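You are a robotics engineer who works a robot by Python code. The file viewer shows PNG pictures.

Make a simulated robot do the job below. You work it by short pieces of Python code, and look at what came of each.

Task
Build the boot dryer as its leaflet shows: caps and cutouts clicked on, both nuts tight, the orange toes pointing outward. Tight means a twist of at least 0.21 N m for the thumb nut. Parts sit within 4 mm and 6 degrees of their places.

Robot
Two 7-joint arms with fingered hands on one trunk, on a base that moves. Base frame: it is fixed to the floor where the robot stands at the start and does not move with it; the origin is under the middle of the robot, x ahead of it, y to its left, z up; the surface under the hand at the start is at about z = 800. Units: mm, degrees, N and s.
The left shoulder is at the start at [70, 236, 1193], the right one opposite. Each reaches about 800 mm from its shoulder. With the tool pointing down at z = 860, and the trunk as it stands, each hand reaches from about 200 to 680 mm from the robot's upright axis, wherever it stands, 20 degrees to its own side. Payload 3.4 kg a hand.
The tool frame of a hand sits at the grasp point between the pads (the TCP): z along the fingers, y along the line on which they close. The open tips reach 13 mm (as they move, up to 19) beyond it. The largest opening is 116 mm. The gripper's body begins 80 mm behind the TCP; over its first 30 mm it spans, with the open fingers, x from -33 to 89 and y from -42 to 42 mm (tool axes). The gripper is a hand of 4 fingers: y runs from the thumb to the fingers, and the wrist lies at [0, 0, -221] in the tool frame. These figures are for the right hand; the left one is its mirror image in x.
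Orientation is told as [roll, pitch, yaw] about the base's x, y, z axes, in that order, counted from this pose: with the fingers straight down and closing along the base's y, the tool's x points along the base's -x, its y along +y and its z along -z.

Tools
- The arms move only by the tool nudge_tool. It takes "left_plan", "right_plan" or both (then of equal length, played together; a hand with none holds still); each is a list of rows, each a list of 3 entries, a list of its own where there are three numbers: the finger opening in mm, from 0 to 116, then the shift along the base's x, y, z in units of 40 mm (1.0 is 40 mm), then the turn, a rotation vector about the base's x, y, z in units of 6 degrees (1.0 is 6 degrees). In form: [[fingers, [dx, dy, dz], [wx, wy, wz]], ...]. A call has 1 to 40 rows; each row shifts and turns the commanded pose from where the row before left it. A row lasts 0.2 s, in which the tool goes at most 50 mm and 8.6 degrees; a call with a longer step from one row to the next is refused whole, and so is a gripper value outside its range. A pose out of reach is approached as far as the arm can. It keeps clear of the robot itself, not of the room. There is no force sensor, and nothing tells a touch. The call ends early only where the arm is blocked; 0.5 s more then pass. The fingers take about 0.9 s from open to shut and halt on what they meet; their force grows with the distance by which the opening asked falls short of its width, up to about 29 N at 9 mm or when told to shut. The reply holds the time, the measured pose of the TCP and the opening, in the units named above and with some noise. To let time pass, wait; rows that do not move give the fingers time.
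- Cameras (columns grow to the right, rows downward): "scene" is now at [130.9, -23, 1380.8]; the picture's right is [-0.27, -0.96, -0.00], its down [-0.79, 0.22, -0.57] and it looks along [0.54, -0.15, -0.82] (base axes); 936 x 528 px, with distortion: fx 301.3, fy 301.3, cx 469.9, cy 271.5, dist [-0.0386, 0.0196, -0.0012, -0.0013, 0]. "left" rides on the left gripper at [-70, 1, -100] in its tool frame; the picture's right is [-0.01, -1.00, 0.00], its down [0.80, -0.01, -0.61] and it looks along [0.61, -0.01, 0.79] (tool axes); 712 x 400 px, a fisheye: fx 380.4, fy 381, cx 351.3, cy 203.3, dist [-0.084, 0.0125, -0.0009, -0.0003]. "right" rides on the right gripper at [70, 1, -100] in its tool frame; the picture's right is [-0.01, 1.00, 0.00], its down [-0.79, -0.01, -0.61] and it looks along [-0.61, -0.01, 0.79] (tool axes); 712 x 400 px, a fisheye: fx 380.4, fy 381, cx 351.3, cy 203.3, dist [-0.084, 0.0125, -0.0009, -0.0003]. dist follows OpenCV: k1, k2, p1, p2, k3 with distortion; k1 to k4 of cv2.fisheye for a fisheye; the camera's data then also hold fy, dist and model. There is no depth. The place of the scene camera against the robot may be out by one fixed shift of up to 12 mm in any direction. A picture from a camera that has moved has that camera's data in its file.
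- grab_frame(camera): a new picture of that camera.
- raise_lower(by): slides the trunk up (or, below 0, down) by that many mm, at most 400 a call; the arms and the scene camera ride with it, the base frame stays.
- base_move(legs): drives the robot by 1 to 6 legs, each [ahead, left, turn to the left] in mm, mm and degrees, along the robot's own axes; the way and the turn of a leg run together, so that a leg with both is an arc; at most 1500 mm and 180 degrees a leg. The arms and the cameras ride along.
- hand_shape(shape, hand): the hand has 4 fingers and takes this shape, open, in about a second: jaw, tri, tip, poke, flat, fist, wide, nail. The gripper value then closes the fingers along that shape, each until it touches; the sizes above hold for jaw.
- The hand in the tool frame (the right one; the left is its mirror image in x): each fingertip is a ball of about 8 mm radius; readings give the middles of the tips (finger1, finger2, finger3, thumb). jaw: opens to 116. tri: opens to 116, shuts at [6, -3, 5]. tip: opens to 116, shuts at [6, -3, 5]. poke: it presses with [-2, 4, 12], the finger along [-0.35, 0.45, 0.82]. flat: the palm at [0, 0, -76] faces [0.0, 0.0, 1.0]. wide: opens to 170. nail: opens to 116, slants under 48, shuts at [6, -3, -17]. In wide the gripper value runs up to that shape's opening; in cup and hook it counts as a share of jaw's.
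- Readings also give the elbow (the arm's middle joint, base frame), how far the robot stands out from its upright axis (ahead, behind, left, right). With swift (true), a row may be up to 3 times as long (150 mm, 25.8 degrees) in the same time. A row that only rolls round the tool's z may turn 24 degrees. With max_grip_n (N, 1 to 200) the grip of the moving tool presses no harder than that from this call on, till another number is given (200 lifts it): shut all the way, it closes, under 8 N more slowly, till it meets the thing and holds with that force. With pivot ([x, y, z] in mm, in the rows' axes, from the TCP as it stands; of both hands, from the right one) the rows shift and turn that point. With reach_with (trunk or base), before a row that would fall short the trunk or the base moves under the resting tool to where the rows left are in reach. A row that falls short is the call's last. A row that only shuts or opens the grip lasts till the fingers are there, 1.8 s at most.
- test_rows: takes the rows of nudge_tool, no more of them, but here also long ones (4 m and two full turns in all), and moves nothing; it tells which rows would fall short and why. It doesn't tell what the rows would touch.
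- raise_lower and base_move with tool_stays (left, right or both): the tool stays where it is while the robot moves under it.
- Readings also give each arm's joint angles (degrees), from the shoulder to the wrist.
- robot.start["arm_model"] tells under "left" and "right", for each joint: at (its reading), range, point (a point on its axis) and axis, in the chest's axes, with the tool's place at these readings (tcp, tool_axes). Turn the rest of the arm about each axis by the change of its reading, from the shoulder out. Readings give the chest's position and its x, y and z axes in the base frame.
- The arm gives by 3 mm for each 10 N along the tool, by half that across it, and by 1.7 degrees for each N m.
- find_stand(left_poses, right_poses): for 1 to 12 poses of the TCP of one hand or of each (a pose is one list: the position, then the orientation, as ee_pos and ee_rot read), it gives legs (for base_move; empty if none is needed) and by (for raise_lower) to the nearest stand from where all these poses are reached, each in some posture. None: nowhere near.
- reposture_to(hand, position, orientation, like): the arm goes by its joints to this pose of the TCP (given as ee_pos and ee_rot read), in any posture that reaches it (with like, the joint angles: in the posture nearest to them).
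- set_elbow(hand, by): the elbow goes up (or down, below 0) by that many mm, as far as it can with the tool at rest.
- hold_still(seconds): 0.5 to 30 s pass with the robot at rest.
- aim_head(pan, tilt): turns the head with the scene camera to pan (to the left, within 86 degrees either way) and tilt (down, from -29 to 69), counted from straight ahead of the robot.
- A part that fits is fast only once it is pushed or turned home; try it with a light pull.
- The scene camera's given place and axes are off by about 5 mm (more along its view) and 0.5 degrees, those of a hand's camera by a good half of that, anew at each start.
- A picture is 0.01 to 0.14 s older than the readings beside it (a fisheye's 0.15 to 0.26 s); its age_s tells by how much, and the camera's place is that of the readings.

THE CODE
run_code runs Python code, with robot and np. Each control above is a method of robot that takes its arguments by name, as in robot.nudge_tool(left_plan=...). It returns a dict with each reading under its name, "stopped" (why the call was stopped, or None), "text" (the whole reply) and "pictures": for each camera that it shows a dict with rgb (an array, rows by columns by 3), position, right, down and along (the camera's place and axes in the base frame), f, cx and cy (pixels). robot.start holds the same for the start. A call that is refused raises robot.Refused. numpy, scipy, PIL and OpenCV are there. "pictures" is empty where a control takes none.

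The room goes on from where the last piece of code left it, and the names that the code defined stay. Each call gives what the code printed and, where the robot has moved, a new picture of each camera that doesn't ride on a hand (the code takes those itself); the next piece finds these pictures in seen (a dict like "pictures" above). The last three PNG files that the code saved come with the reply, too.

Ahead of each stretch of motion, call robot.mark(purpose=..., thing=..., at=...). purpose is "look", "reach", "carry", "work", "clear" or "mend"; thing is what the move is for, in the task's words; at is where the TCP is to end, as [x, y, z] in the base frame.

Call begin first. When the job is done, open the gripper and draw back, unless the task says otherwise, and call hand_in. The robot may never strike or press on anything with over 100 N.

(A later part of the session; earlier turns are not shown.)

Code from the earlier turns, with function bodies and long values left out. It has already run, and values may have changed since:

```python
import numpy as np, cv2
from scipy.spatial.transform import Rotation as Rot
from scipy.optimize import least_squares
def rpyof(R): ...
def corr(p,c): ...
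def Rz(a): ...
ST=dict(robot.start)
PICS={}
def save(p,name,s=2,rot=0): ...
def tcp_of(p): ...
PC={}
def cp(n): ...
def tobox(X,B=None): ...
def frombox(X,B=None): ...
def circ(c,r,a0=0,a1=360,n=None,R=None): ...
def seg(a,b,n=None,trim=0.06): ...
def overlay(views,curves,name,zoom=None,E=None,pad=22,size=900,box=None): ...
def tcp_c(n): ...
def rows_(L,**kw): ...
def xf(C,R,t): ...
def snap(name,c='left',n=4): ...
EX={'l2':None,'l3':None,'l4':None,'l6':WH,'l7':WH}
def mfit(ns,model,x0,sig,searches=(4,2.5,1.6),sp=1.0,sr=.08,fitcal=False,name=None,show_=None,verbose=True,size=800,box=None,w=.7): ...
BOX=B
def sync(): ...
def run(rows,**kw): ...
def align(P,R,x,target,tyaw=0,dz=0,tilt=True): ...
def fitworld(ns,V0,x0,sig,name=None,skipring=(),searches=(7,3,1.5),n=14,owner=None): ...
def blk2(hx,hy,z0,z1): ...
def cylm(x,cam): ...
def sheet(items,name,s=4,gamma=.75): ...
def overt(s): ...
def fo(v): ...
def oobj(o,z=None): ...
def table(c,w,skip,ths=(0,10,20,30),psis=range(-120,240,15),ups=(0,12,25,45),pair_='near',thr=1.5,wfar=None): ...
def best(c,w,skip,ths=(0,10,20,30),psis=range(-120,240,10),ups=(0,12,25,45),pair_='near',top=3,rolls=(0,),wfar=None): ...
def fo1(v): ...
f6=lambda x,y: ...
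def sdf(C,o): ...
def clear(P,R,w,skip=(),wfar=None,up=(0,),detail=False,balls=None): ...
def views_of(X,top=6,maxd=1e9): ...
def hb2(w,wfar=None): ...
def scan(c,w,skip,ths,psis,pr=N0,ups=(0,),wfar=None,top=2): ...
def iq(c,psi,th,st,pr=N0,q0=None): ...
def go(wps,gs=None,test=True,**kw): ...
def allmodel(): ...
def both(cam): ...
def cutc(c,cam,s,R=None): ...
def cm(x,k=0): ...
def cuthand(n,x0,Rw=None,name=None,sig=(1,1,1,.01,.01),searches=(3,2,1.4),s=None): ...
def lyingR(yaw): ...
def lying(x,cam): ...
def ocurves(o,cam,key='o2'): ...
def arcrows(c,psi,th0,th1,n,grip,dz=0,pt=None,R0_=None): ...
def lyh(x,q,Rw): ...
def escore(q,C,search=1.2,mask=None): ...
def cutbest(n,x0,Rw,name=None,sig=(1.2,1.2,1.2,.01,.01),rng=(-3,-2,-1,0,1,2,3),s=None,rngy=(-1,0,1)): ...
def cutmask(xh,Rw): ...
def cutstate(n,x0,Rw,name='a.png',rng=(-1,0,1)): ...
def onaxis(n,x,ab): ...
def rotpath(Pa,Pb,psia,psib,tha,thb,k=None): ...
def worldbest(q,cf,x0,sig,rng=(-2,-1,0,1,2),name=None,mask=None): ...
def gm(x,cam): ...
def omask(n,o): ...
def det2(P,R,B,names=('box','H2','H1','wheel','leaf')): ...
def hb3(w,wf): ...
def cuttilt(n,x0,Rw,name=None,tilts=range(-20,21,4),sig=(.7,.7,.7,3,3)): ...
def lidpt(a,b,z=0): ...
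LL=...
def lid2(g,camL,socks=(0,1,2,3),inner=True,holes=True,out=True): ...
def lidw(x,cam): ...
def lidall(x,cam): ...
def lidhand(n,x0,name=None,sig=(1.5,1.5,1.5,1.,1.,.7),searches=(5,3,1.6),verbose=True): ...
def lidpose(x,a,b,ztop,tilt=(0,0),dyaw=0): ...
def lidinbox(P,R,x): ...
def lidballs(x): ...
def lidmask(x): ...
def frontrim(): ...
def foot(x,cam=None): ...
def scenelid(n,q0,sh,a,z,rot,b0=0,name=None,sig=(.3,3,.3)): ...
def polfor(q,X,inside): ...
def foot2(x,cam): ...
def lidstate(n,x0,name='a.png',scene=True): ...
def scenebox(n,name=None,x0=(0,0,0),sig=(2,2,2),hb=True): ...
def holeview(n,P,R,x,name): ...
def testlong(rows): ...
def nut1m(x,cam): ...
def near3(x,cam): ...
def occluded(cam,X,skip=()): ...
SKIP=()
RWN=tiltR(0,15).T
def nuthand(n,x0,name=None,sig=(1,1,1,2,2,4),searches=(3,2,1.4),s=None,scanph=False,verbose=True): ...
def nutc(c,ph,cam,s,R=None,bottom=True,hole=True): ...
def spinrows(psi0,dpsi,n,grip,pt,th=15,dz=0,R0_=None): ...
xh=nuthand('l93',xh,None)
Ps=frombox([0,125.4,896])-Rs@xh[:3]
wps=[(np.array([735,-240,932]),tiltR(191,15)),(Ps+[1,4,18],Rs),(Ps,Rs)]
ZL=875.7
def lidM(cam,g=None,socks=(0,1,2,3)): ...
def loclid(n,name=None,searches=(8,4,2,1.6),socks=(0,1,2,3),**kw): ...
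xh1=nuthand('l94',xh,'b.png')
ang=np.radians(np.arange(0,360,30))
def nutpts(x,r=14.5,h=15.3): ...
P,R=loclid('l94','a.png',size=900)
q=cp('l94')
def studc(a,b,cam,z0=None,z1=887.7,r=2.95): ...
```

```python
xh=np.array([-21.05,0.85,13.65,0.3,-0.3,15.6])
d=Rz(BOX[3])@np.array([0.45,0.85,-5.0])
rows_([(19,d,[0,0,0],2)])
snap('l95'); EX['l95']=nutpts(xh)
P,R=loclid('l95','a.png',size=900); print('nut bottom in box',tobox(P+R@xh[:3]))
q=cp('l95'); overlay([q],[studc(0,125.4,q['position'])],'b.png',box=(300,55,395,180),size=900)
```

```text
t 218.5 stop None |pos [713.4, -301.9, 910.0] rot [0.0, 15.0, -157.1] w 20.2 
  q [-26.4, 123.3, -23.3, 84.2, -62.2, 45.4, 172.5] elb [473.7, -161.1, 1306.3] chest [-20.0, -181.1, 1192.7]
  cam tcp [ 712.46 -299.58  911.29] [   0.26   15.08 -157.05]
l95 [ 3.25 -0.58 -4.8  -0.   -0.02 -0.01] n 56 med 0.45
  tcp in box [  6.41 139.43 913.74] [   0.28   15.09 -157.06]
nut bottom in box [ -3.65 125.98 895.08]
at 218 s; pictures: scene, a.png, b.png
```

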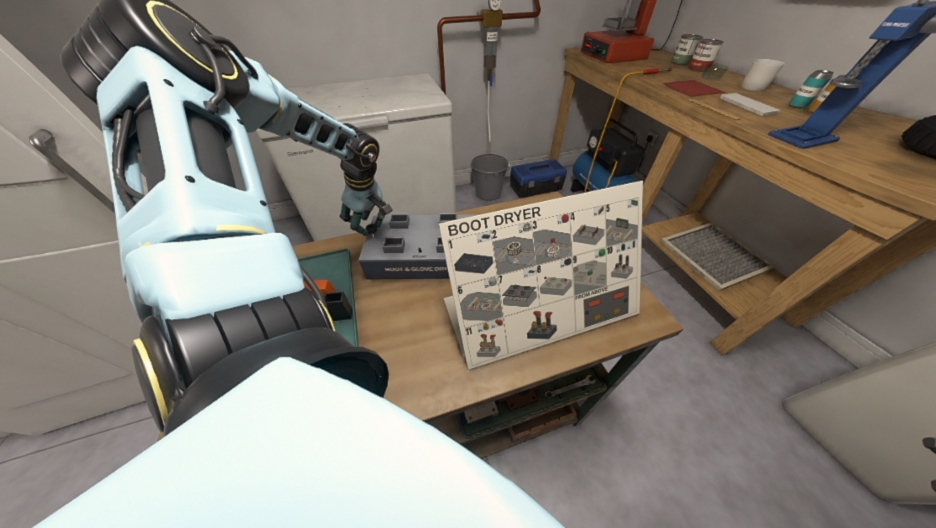

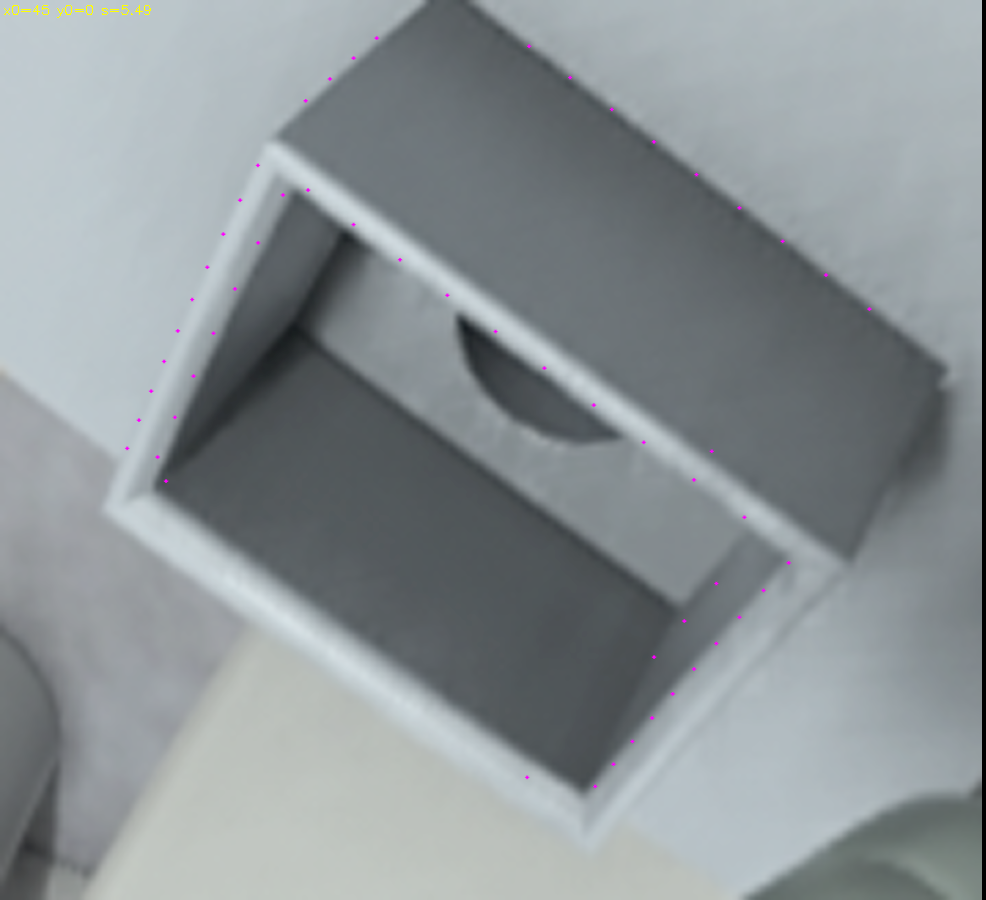

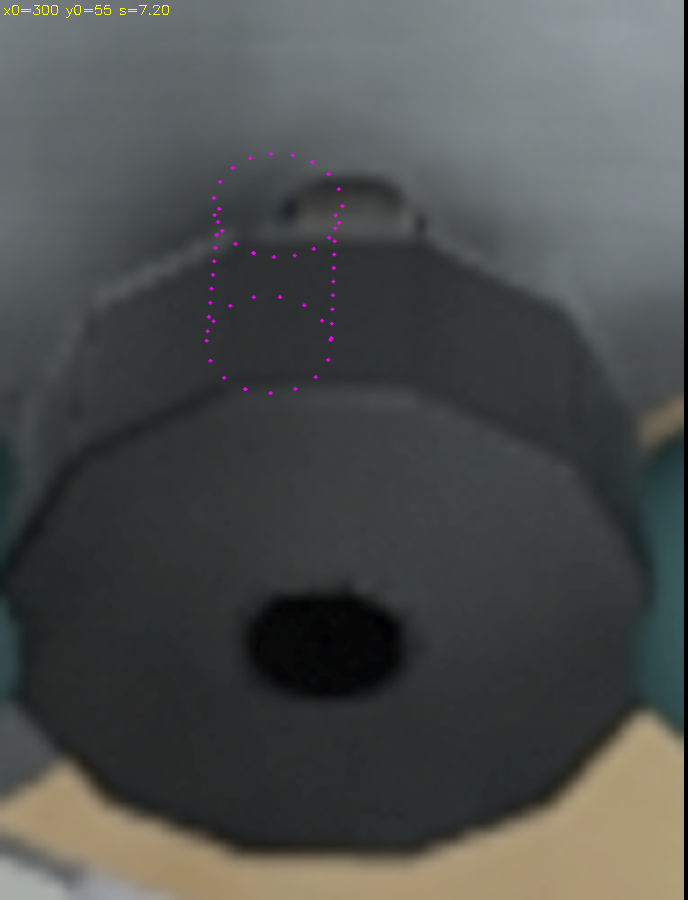

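```python
def setpc(n,P,R=None):
    def f(z):
        P1,R1=tcp_of(corr(PICS[n],z)); return np.r_[P1-P,(Rot.from_matrix(R1@R.T).as_rotvec(degrees=True) if R is not None else z[3:])*3]
    PC[n]=least_squares(f,np.zeros(6)).x
P0,R0=tcp_c('l94'); setpc('l95',P0+d)
P,R=loclid('l95','a.png',size=900,searches=(4,2.5,1.6)); print('nut bottom in box',tobox(P+R@xh[:3]))
q=cp('l95'); overlay([q],[studc(0,125.4,q['position'])],'b.png',box=(300,55,395,180),size=900)
```

```text
l95 [-0.43 -3.24 -1.46 -0.02 -0.03  0.18] n 105 med 0.37
  tcp in box [  9.94 137.88 909.64] [   0.12   15.1  -157.22]
nut bottom in box [ -0.18 124.49 890.98]
at 218 s; pictures: a.png, b.png
```

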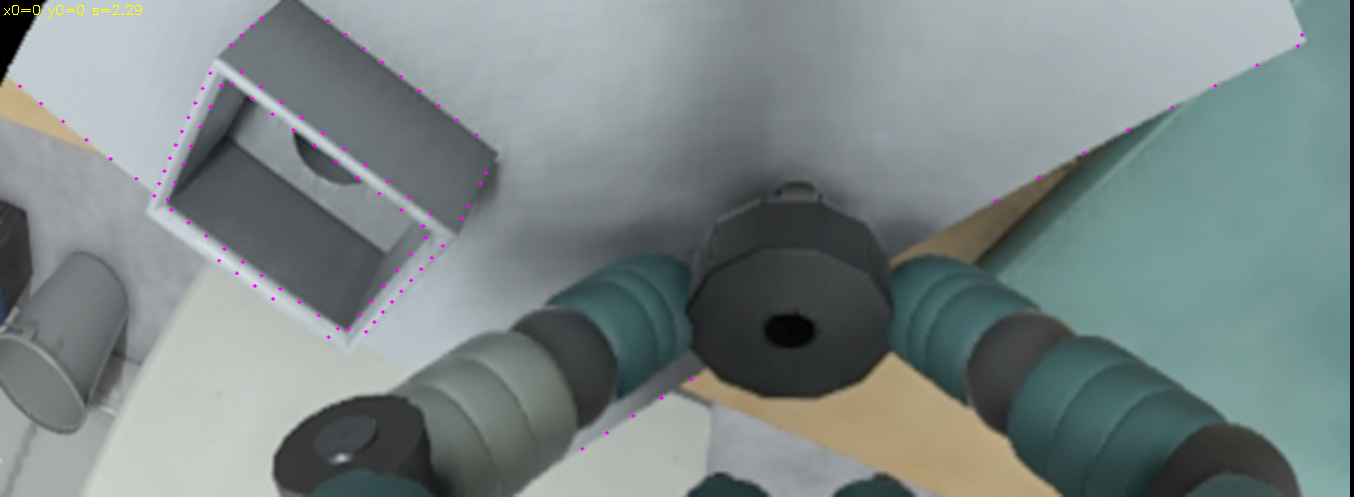

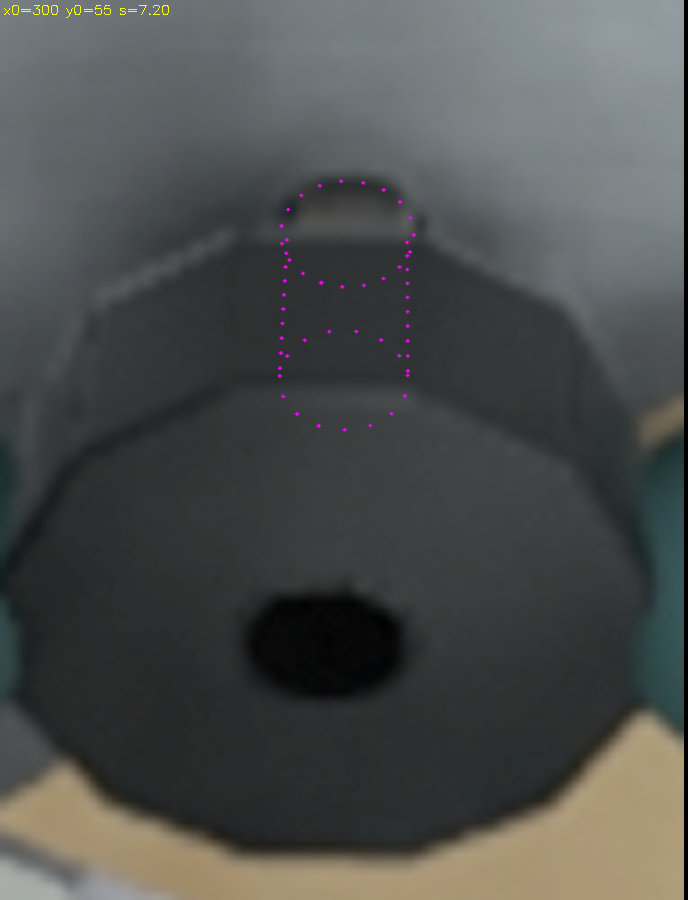

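```python
def step(n,prev,db,grip,w=(0,0,0),nr=1,name='a.png',x=None,searches=(4,2.5,1.6),**kw):
    d=Rz(BOX[3])@np.array(db,float); P0,R0=tcp_c(prev)
    rows_([(grip,d,w,nr)],**kw); snap(n)
    if x is not None: EX[n]=x
    setpc(n,P0+d); return loclid(n,name,size=900,searches=searches)
P,R=step('l96','l95',[-0.25,1.2,-1.5],19,x=nutpts(xh)); print('nut bottom in box',tobox(P+R@xh[:3]))
q=cp('l96'); overlay([q],[studc(0,125.4,q['position'])+[circ([0,0,15.3],3.2,n=16)@RWN.T@R.T+R@xh[:3]+P]],'b.png',box=(300,55,395,180),size=900)
```

```text
t 219.4 stop None |pos [712.2, -299.8, 908.3] rot [0.0, 15.0, -157.1] w 20.9 
  q [-26.4, 123.1, -23.6, 84.2, -62.4, 45.1, 172.4] elb [475.4, -159.0, 1307.0] chest [-20.0, -181.2, 1192.7]
  cam tcp [ 713.26 -298.73  907.96] [  -0.01   15.06 -157.22]
l96 [ 0.51 -2.24 -2.18 -0.02 -0.    0.04] n 101 med 0.33
  tcp in box [  9.52 139.67 907.54] [  -0.04   15.08 -157.26]
nut bottom in box [ -0.64 126.29 888.88]
at 219 s; pictures: scene, a.png, b.png
```

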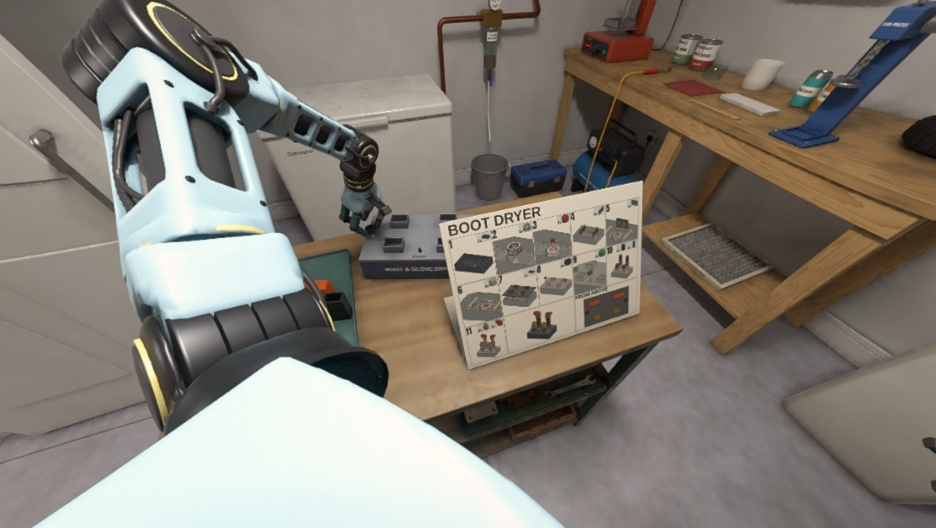

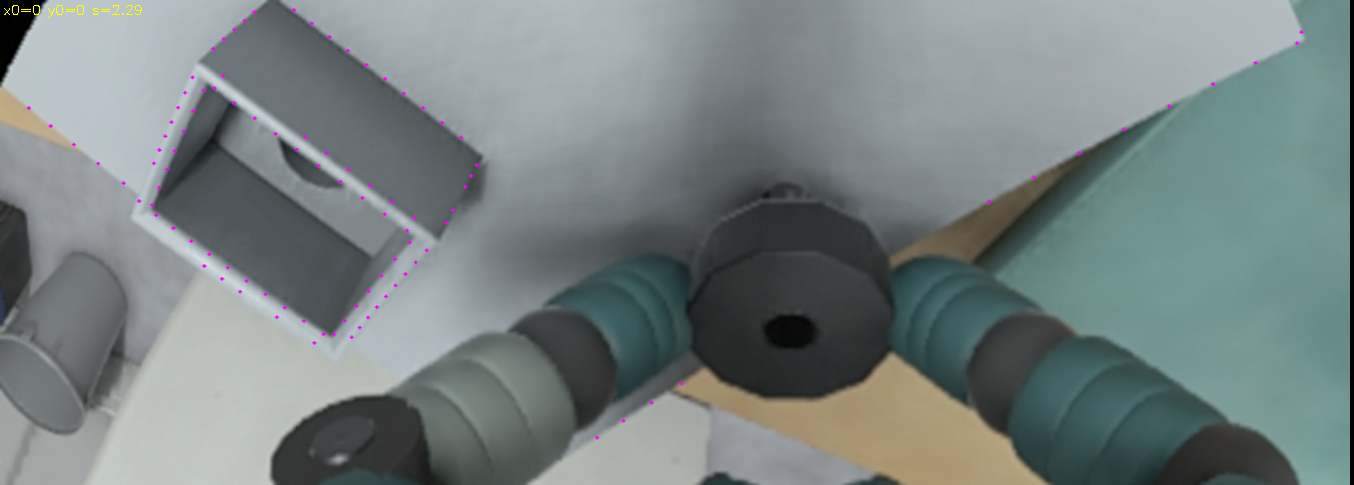

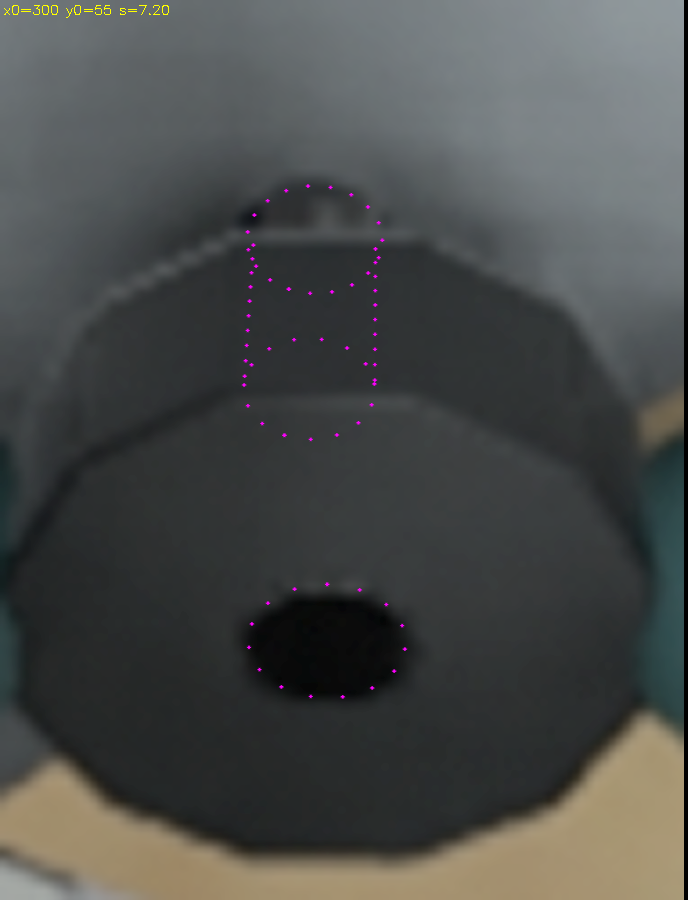

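```python
P0,R0=tcp_c('l96'); d1=Rz(BOX[3])@np.array([0.35,-0.75,0.]); d2=np.array([0,0,-5.5])
rows_([(19,d1,[0,0,0],1),(19,d2,[0,0,0],3)]); snap('l97'); EX['l97']=nutpts(xh); setpc('l97',P0+d1+d2)
P,R=loclid('l97','a.png',size=900,searches=(6,4,2.5,1.6)); print('nut bottom in box',tobox(P+R@xh[:3]))
x2=nuthand('l97',xh,'c.png'); print(tobox(P+R@x2[:3]))
sheet([('l96',(290,70,400,185)),('l97',(290,70,400,185))],'b.png',s=7,gamma=.6)
```

```text
t 220.9 stop None |pos [712.9, -300.0, 901.9] rot [0.0, 15.0, -157.1] w 20.3 
  q [-27.8, 122.8, -22.8, 84.0, -62.7, 44.5, 172.9] elb [475.0, -161.3, 1298.5] chest [-19.9, -181.3, 1192.7]
  cam tcp [ 711.6  -299.97  903.41] [  -0.01   15.1  -157.2 ]
l97 [ 0.41 -2.58 -0.23 -0.02  0.01  0.04] n 95 med 0.29
  tcp in box [  9.52 138.78 901.54] [  -0.05   15.12 -157.23]
nut bottom in box [ -0.62 125.42 882.87]
fit [-20.75   0.85  14.29   0.3   -0.65  14.94] n 65 med|r| 0.16 inl 0.88
[ -0.33 125.77 882.33]
b.png [   0  770 1540]
at 221 s; pictures: scene, a.png, c.png, b.png
```

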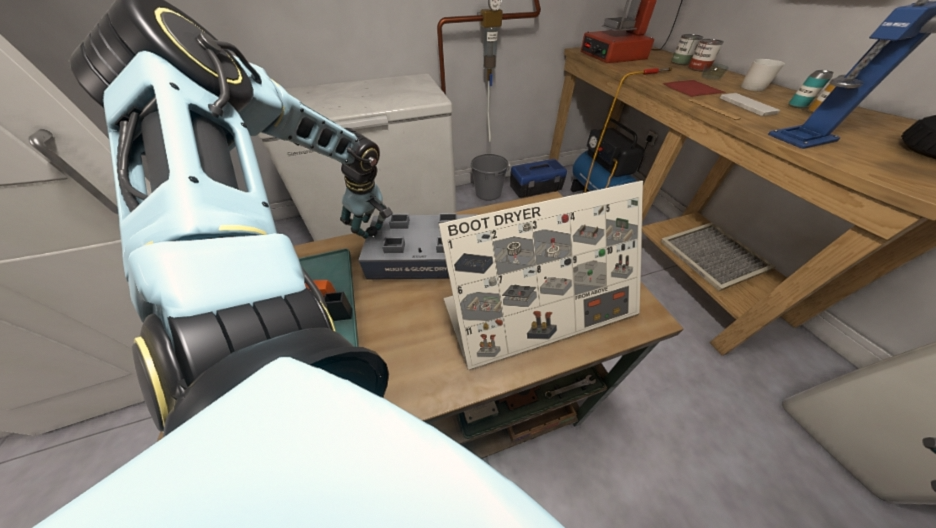

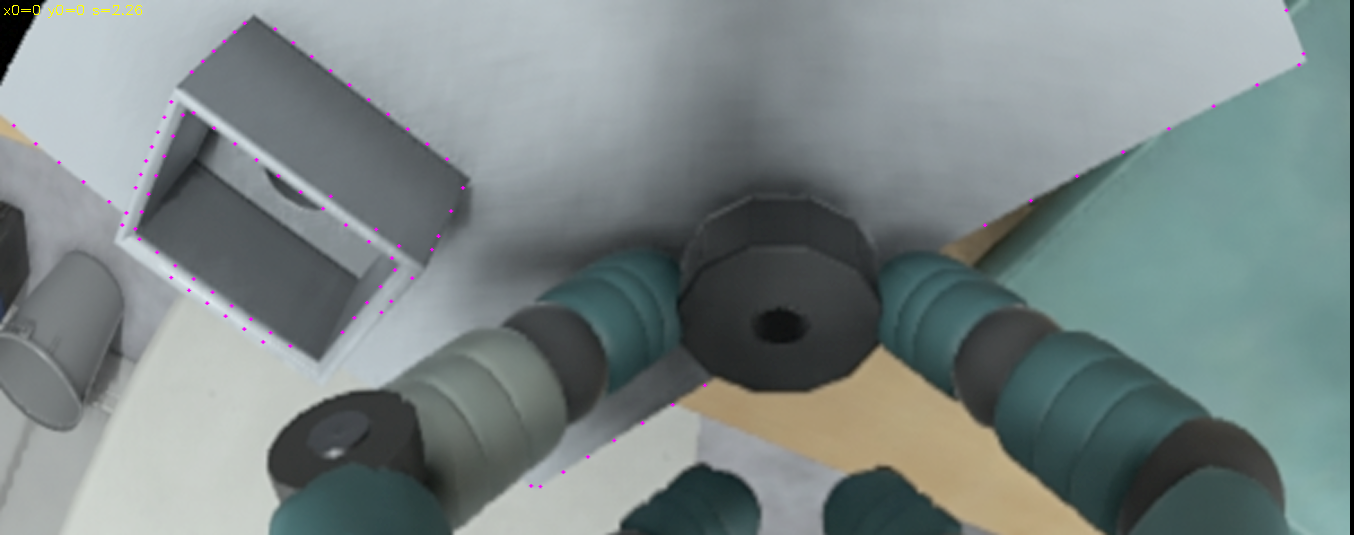

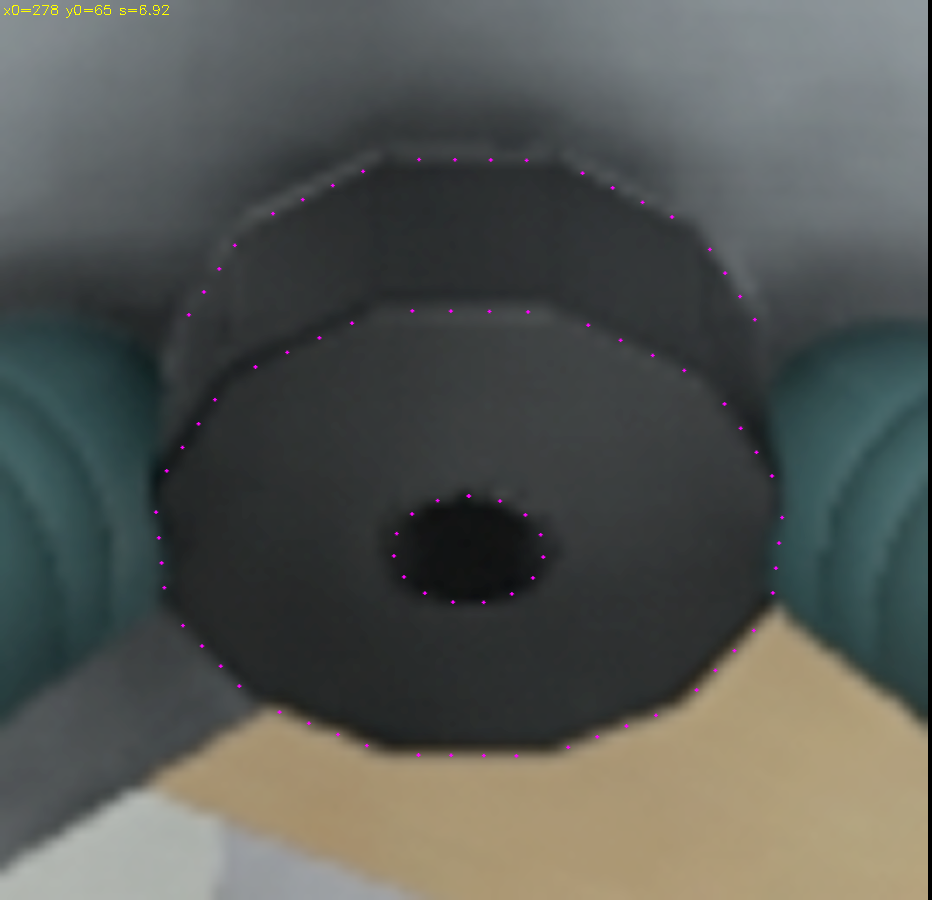

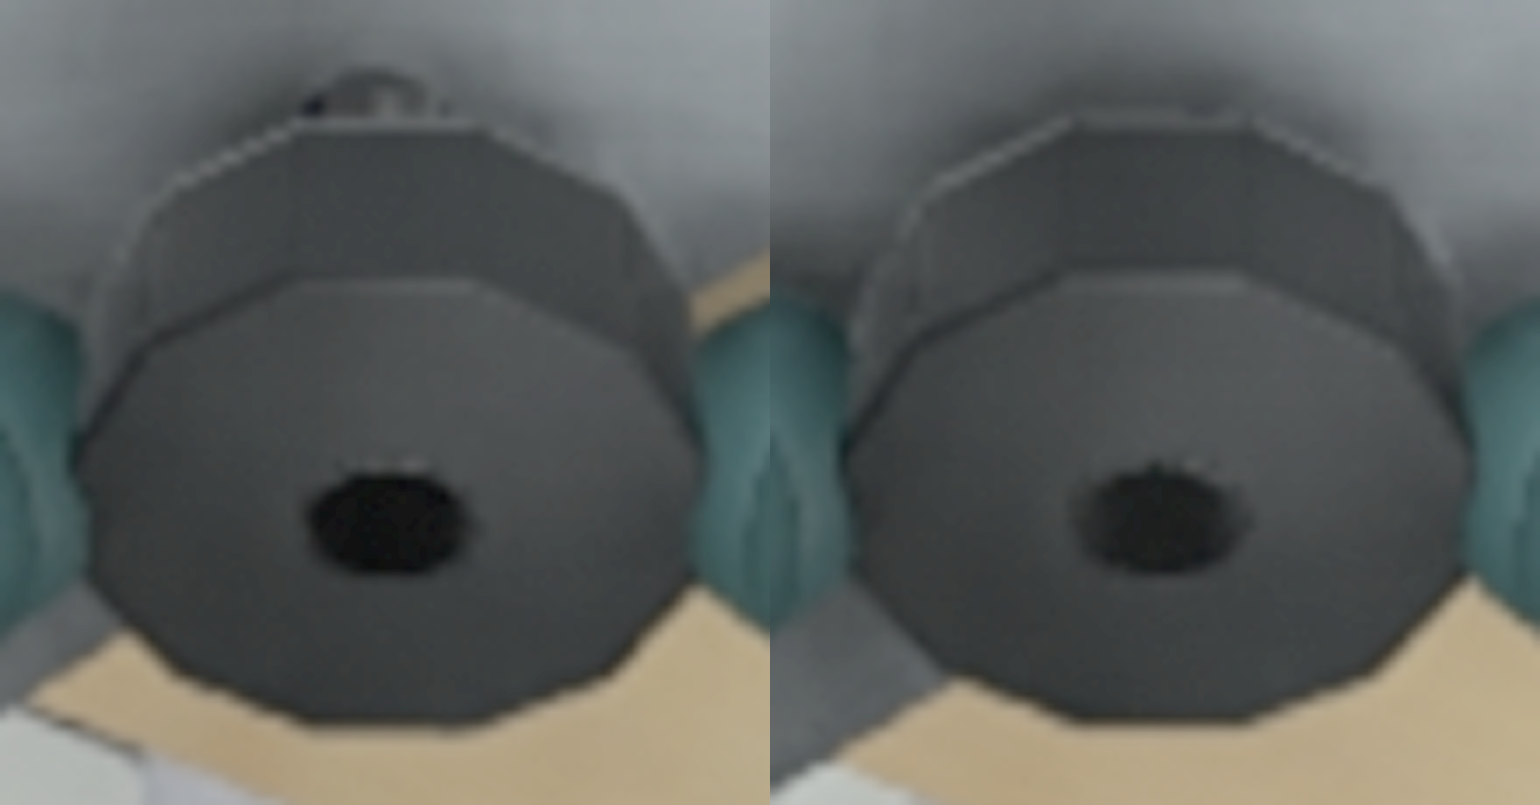

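```python
robot.mark(purpose='work',thing='thumb nut',at=[float(v) for v in P-[0,0,6]])
P,R=step('l98','l97',[0.2,-0.1,-5.5],19,nr=3,x=nutpts(xh),searches=(6,4,2.5,1.6)); print('nut bottom in box',tobox(P+R@xh[:3]))
x2=nuthand('l98',xh,'c.png'); print(tobox(P+R@x2[:3])); print(ST['left_fingertips'])
sheet([('l97',(290,70,400,185)),('l98',(290,70,400,185))],'b.png',s=7,gamma=.6)
```

```text
t 222.2 stop None |pos [712.2, -301.3, 898.6] rot [0.0, 14.9, -157.1] w 20.9 
  q [-29.4, 123.6, -22.7, 83.4, -60.8, 43.5, 172.0] elb [477.7, -166.4, 1302.8] chest [-20.5, -181.1, 1191.0]
  cam tcp [ 711.09 -298.74  899.18] [   0.27   15.08 -157.05]
l98 [-1.14 -1.71 -1.07 -0.   -0.05  0.13] n 98 med 0.31
  tcp in box [  9.69 138.48 898.49] [   0.2    15.09 -157.19]
nut bottom in box [ -0.41 125.06 879.84]
fit [-20.55   0.66  12.71   0.56  -0.85  15.66] n 68 med|r| 0.22 inl 0.85
[ -0.4  125.37 880.88]
[[-18.9, 20.2, 5.1], [19.1, 13.4, 4.1], [18.7, -14.8, 3.0], [-18.0, -18.9, 5.2]]
b.png [   0  770 1540]
at 222 s; pictures: scene, a.png, c.png, b.png
```

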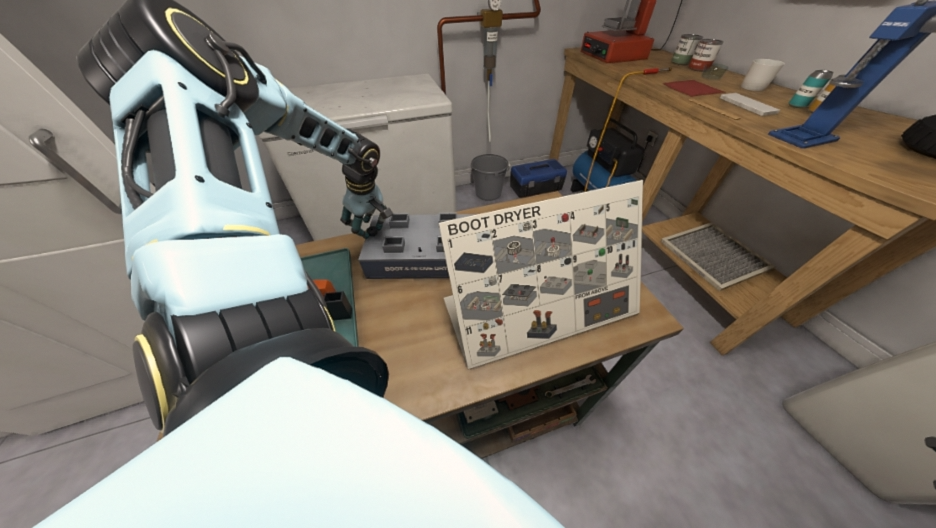

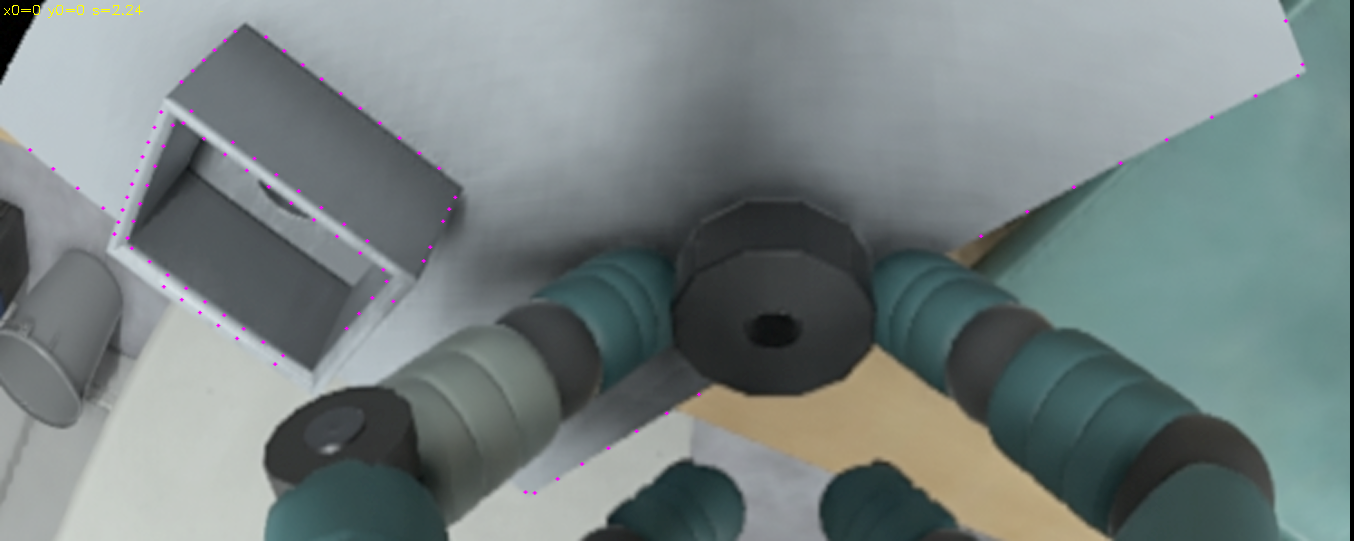

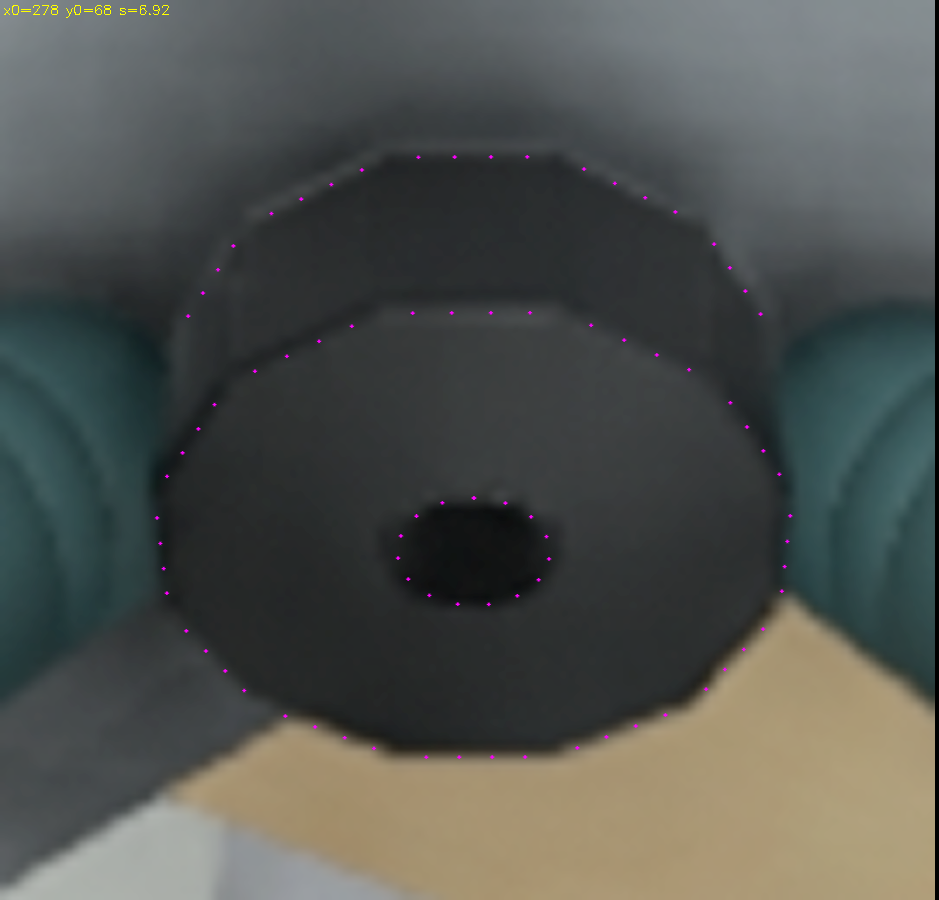

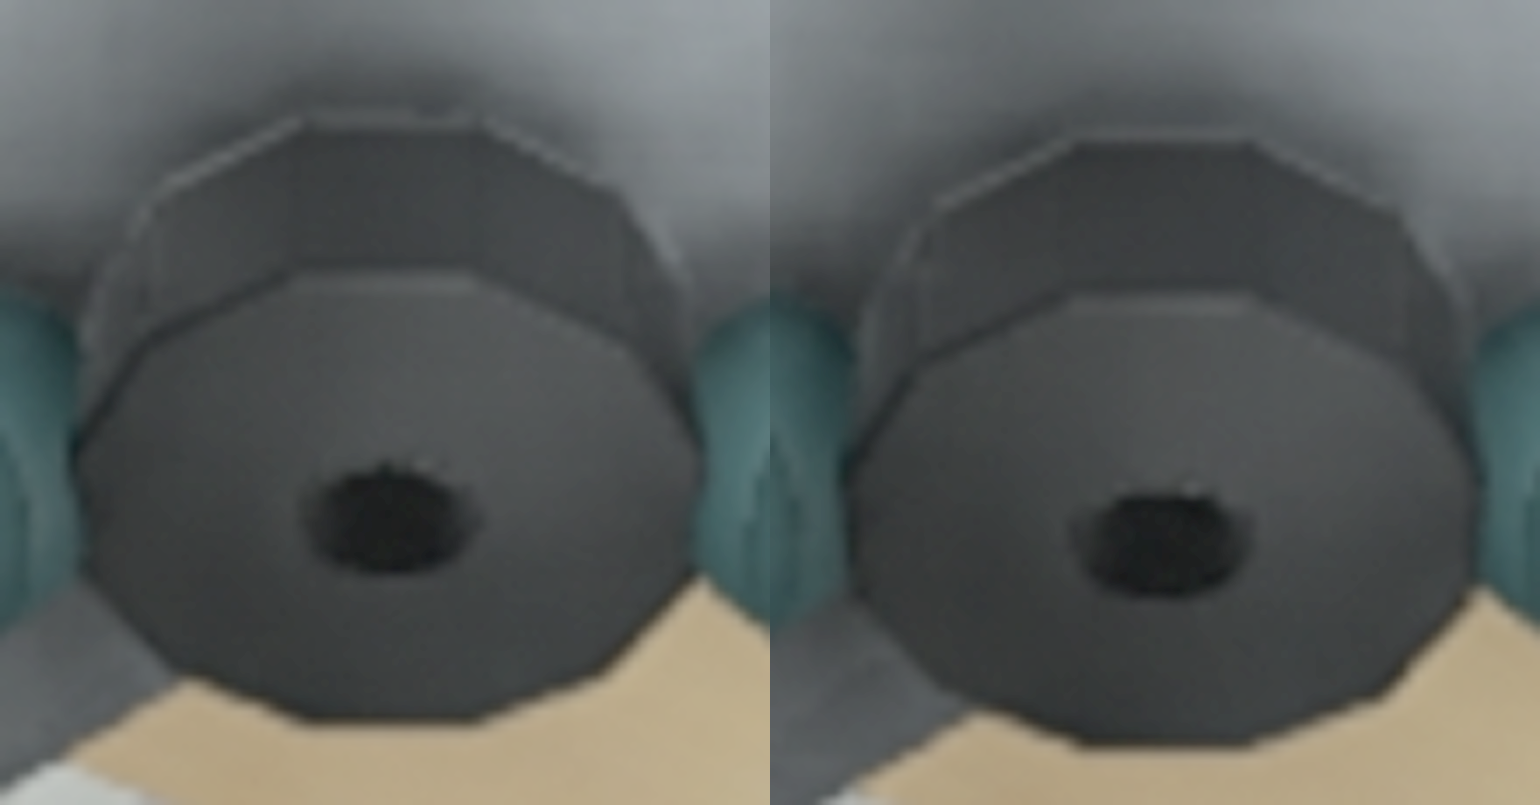

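```python
xh=np.array([-20.6,0.72,12.7,0.3,-0.5,15.6]); PSI=203.
def turn(n,prev,dpsi,grip,dz=0,pre=0,name='a.png',**kw):
    global PSI
    P0,R0=tcp_c(prev); N=int(np.ceil(abs(dpsi)/8.4))
    rows=[[float(grip),[0,0,0],[0,0,0]]]*pre+spinrows(PSI,dpsi,N,grip,xh[:3],dz=dz/N)
    run(rows,**kw); PSI+=dpsi; snap(n); EX[n]=nutpts(xh)
    R1=Rz(dpsi)@R0; setpc(n,P0+R0@xh[:3]-R1@xh[:3]+[0,0,dz])
    P,R=loclid(n,name,size=900,searches=(8,5,2.5,1.6)); print('nut bottom in box (old hold)',tobox(P+R@xh[:3])); print(ST['left_fingertips'])
    return P,R
P,R=turn('l99','l98',-80,4,dz=-0.3,pre=1,max_grip_n=20)
x2=nuthand('l99',xh,'c.png',scanph=True); print(tobox(P+R@x2[:3]))
```

```text
t 225.2 stop None |pos [707.1, -322.4, 899.1] rot [0.3, 15.1, 122.9] w 19.2 
  q [1.5, 107.8, -37.2, 83.0, -61.1, 44.2, 79.7] elb [480.0, -86.8, 1256.3] chest [-20.1, -181.2, 1191.0]
  rows 11 cam tcp [ 706.39 -321.45  898.03] [  0.23  15.11 122.89]
l99 [-1.37 -0.98 -1.02  0.1   0.21 -0.07] n 179 med 0.26
  tcp in box [ 14.33 118.31 897.73] [  0.15  15.01 123.08]
nut bottom in box (old hold) [ -0.46 125.91 880.12]
[[-19.1, 19.0, 4.6], [19.1, 3.6, 0.0], [19.6, -6.2, 0.5], [-19.0, -17.4, 4.3]]
fit [-19.93   0.6   12.81  -0.03   0.32  16.89] n 46 med|r| 0.22 inl 0.87
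[  0.18 125.67 880.19]
at 225 s; pictures: scene, a.png, c.png
```

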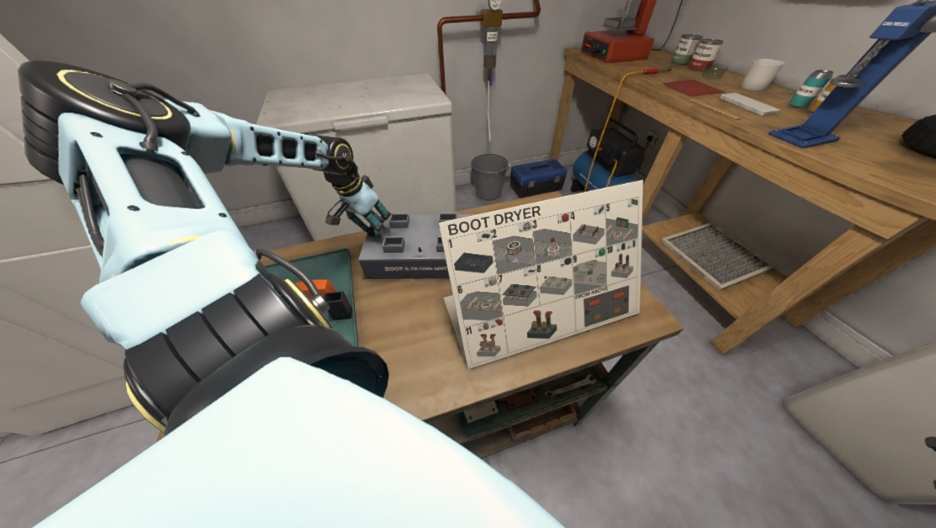

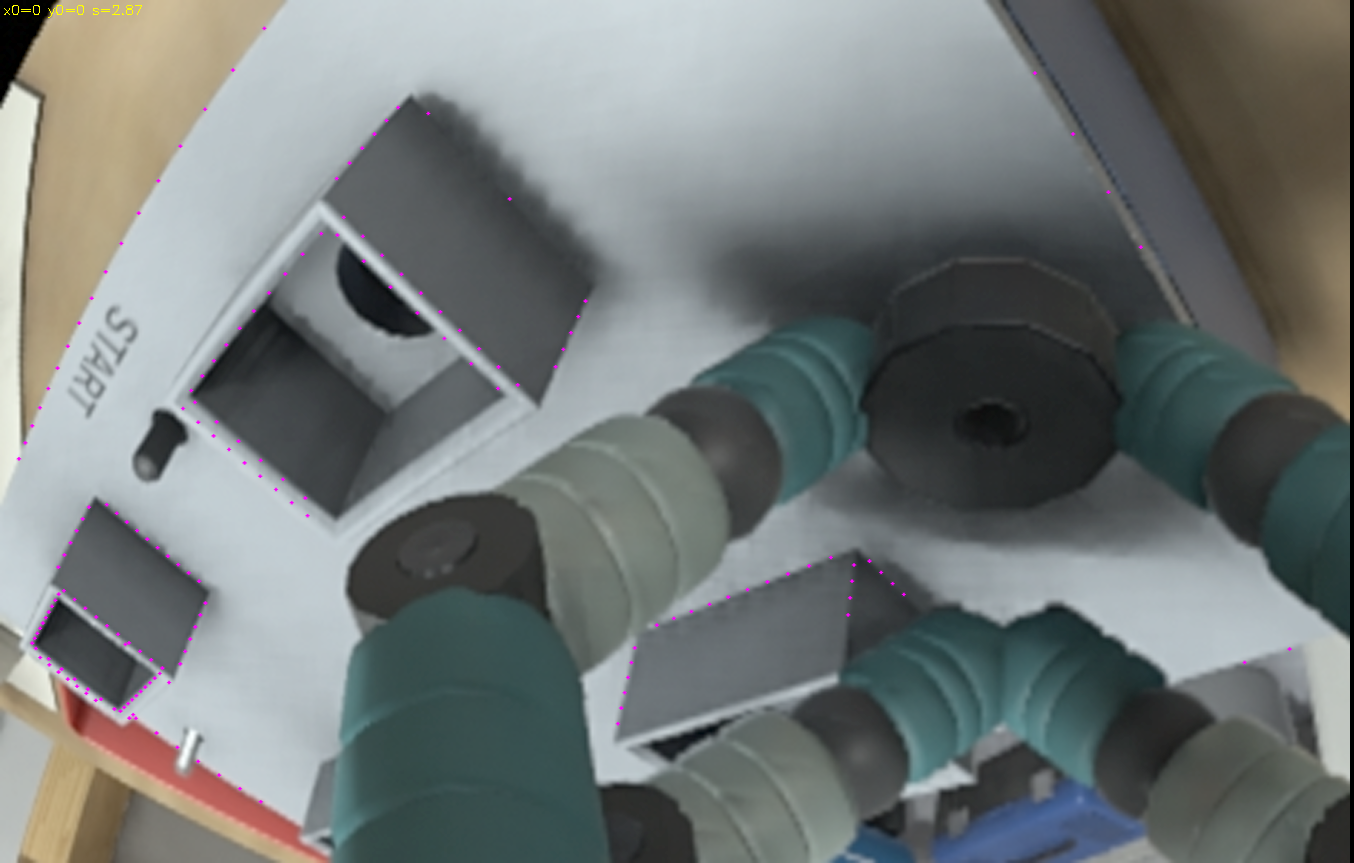

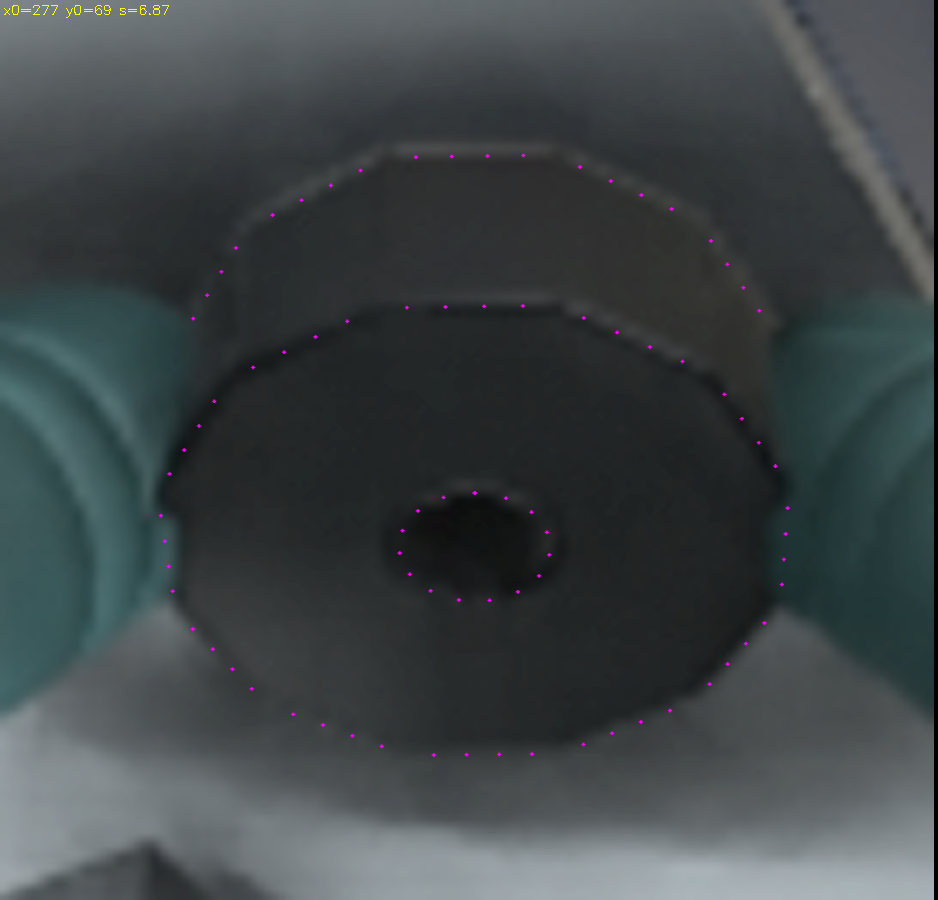

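```python
xh=np.array([-20.3,0.66,12.75,0.1,0,16.5])
P,R=turn('l100','l99',-125,4,dz=-1.0)
x2=nuthand('l100',xh,'c.png',scanph=True); print(tobox(P+R@x2[:3]))
```

```text
t 228.7 stop None |pos [679.7, -309.5, 897.8] rot [0.0, 15.1, -2.1] w 19.2 
  q [32.1, 75.6, -28.1, 54.4, -93.0, 98.5, -50.2] elb [492.1, -132.1, 1135.4] chest [-20.2, -181.0, 1191.0]
  rows 15 cam tcp [ 680.05 -306.77  898.65] [ 0.02 15.25 -2.04]
l100 [ 0.82 -0.76  1.2   0.12  0.17 -0.18] n 196 med 0.31
  tcp in box [-13.79 118.22 897.11] [ 0.07 15.12 -1.79]
nut bottom in box (old hold) [  0.62 125.8  879.51]
[[-19.1, 19.0, 4.6], [19.1, 3.6, 0.0], [19.6, -6.2, 0.5], [-19.0, -17.4, 4.3]]
fit [-20.2    0.56  11.45   0.65  -0.79  16.19] n 60 med|r| 0.11 inl 0.87
[  0.88 125.81 880.79]
at 229 s; pictures: scene, a.png, c.png
```

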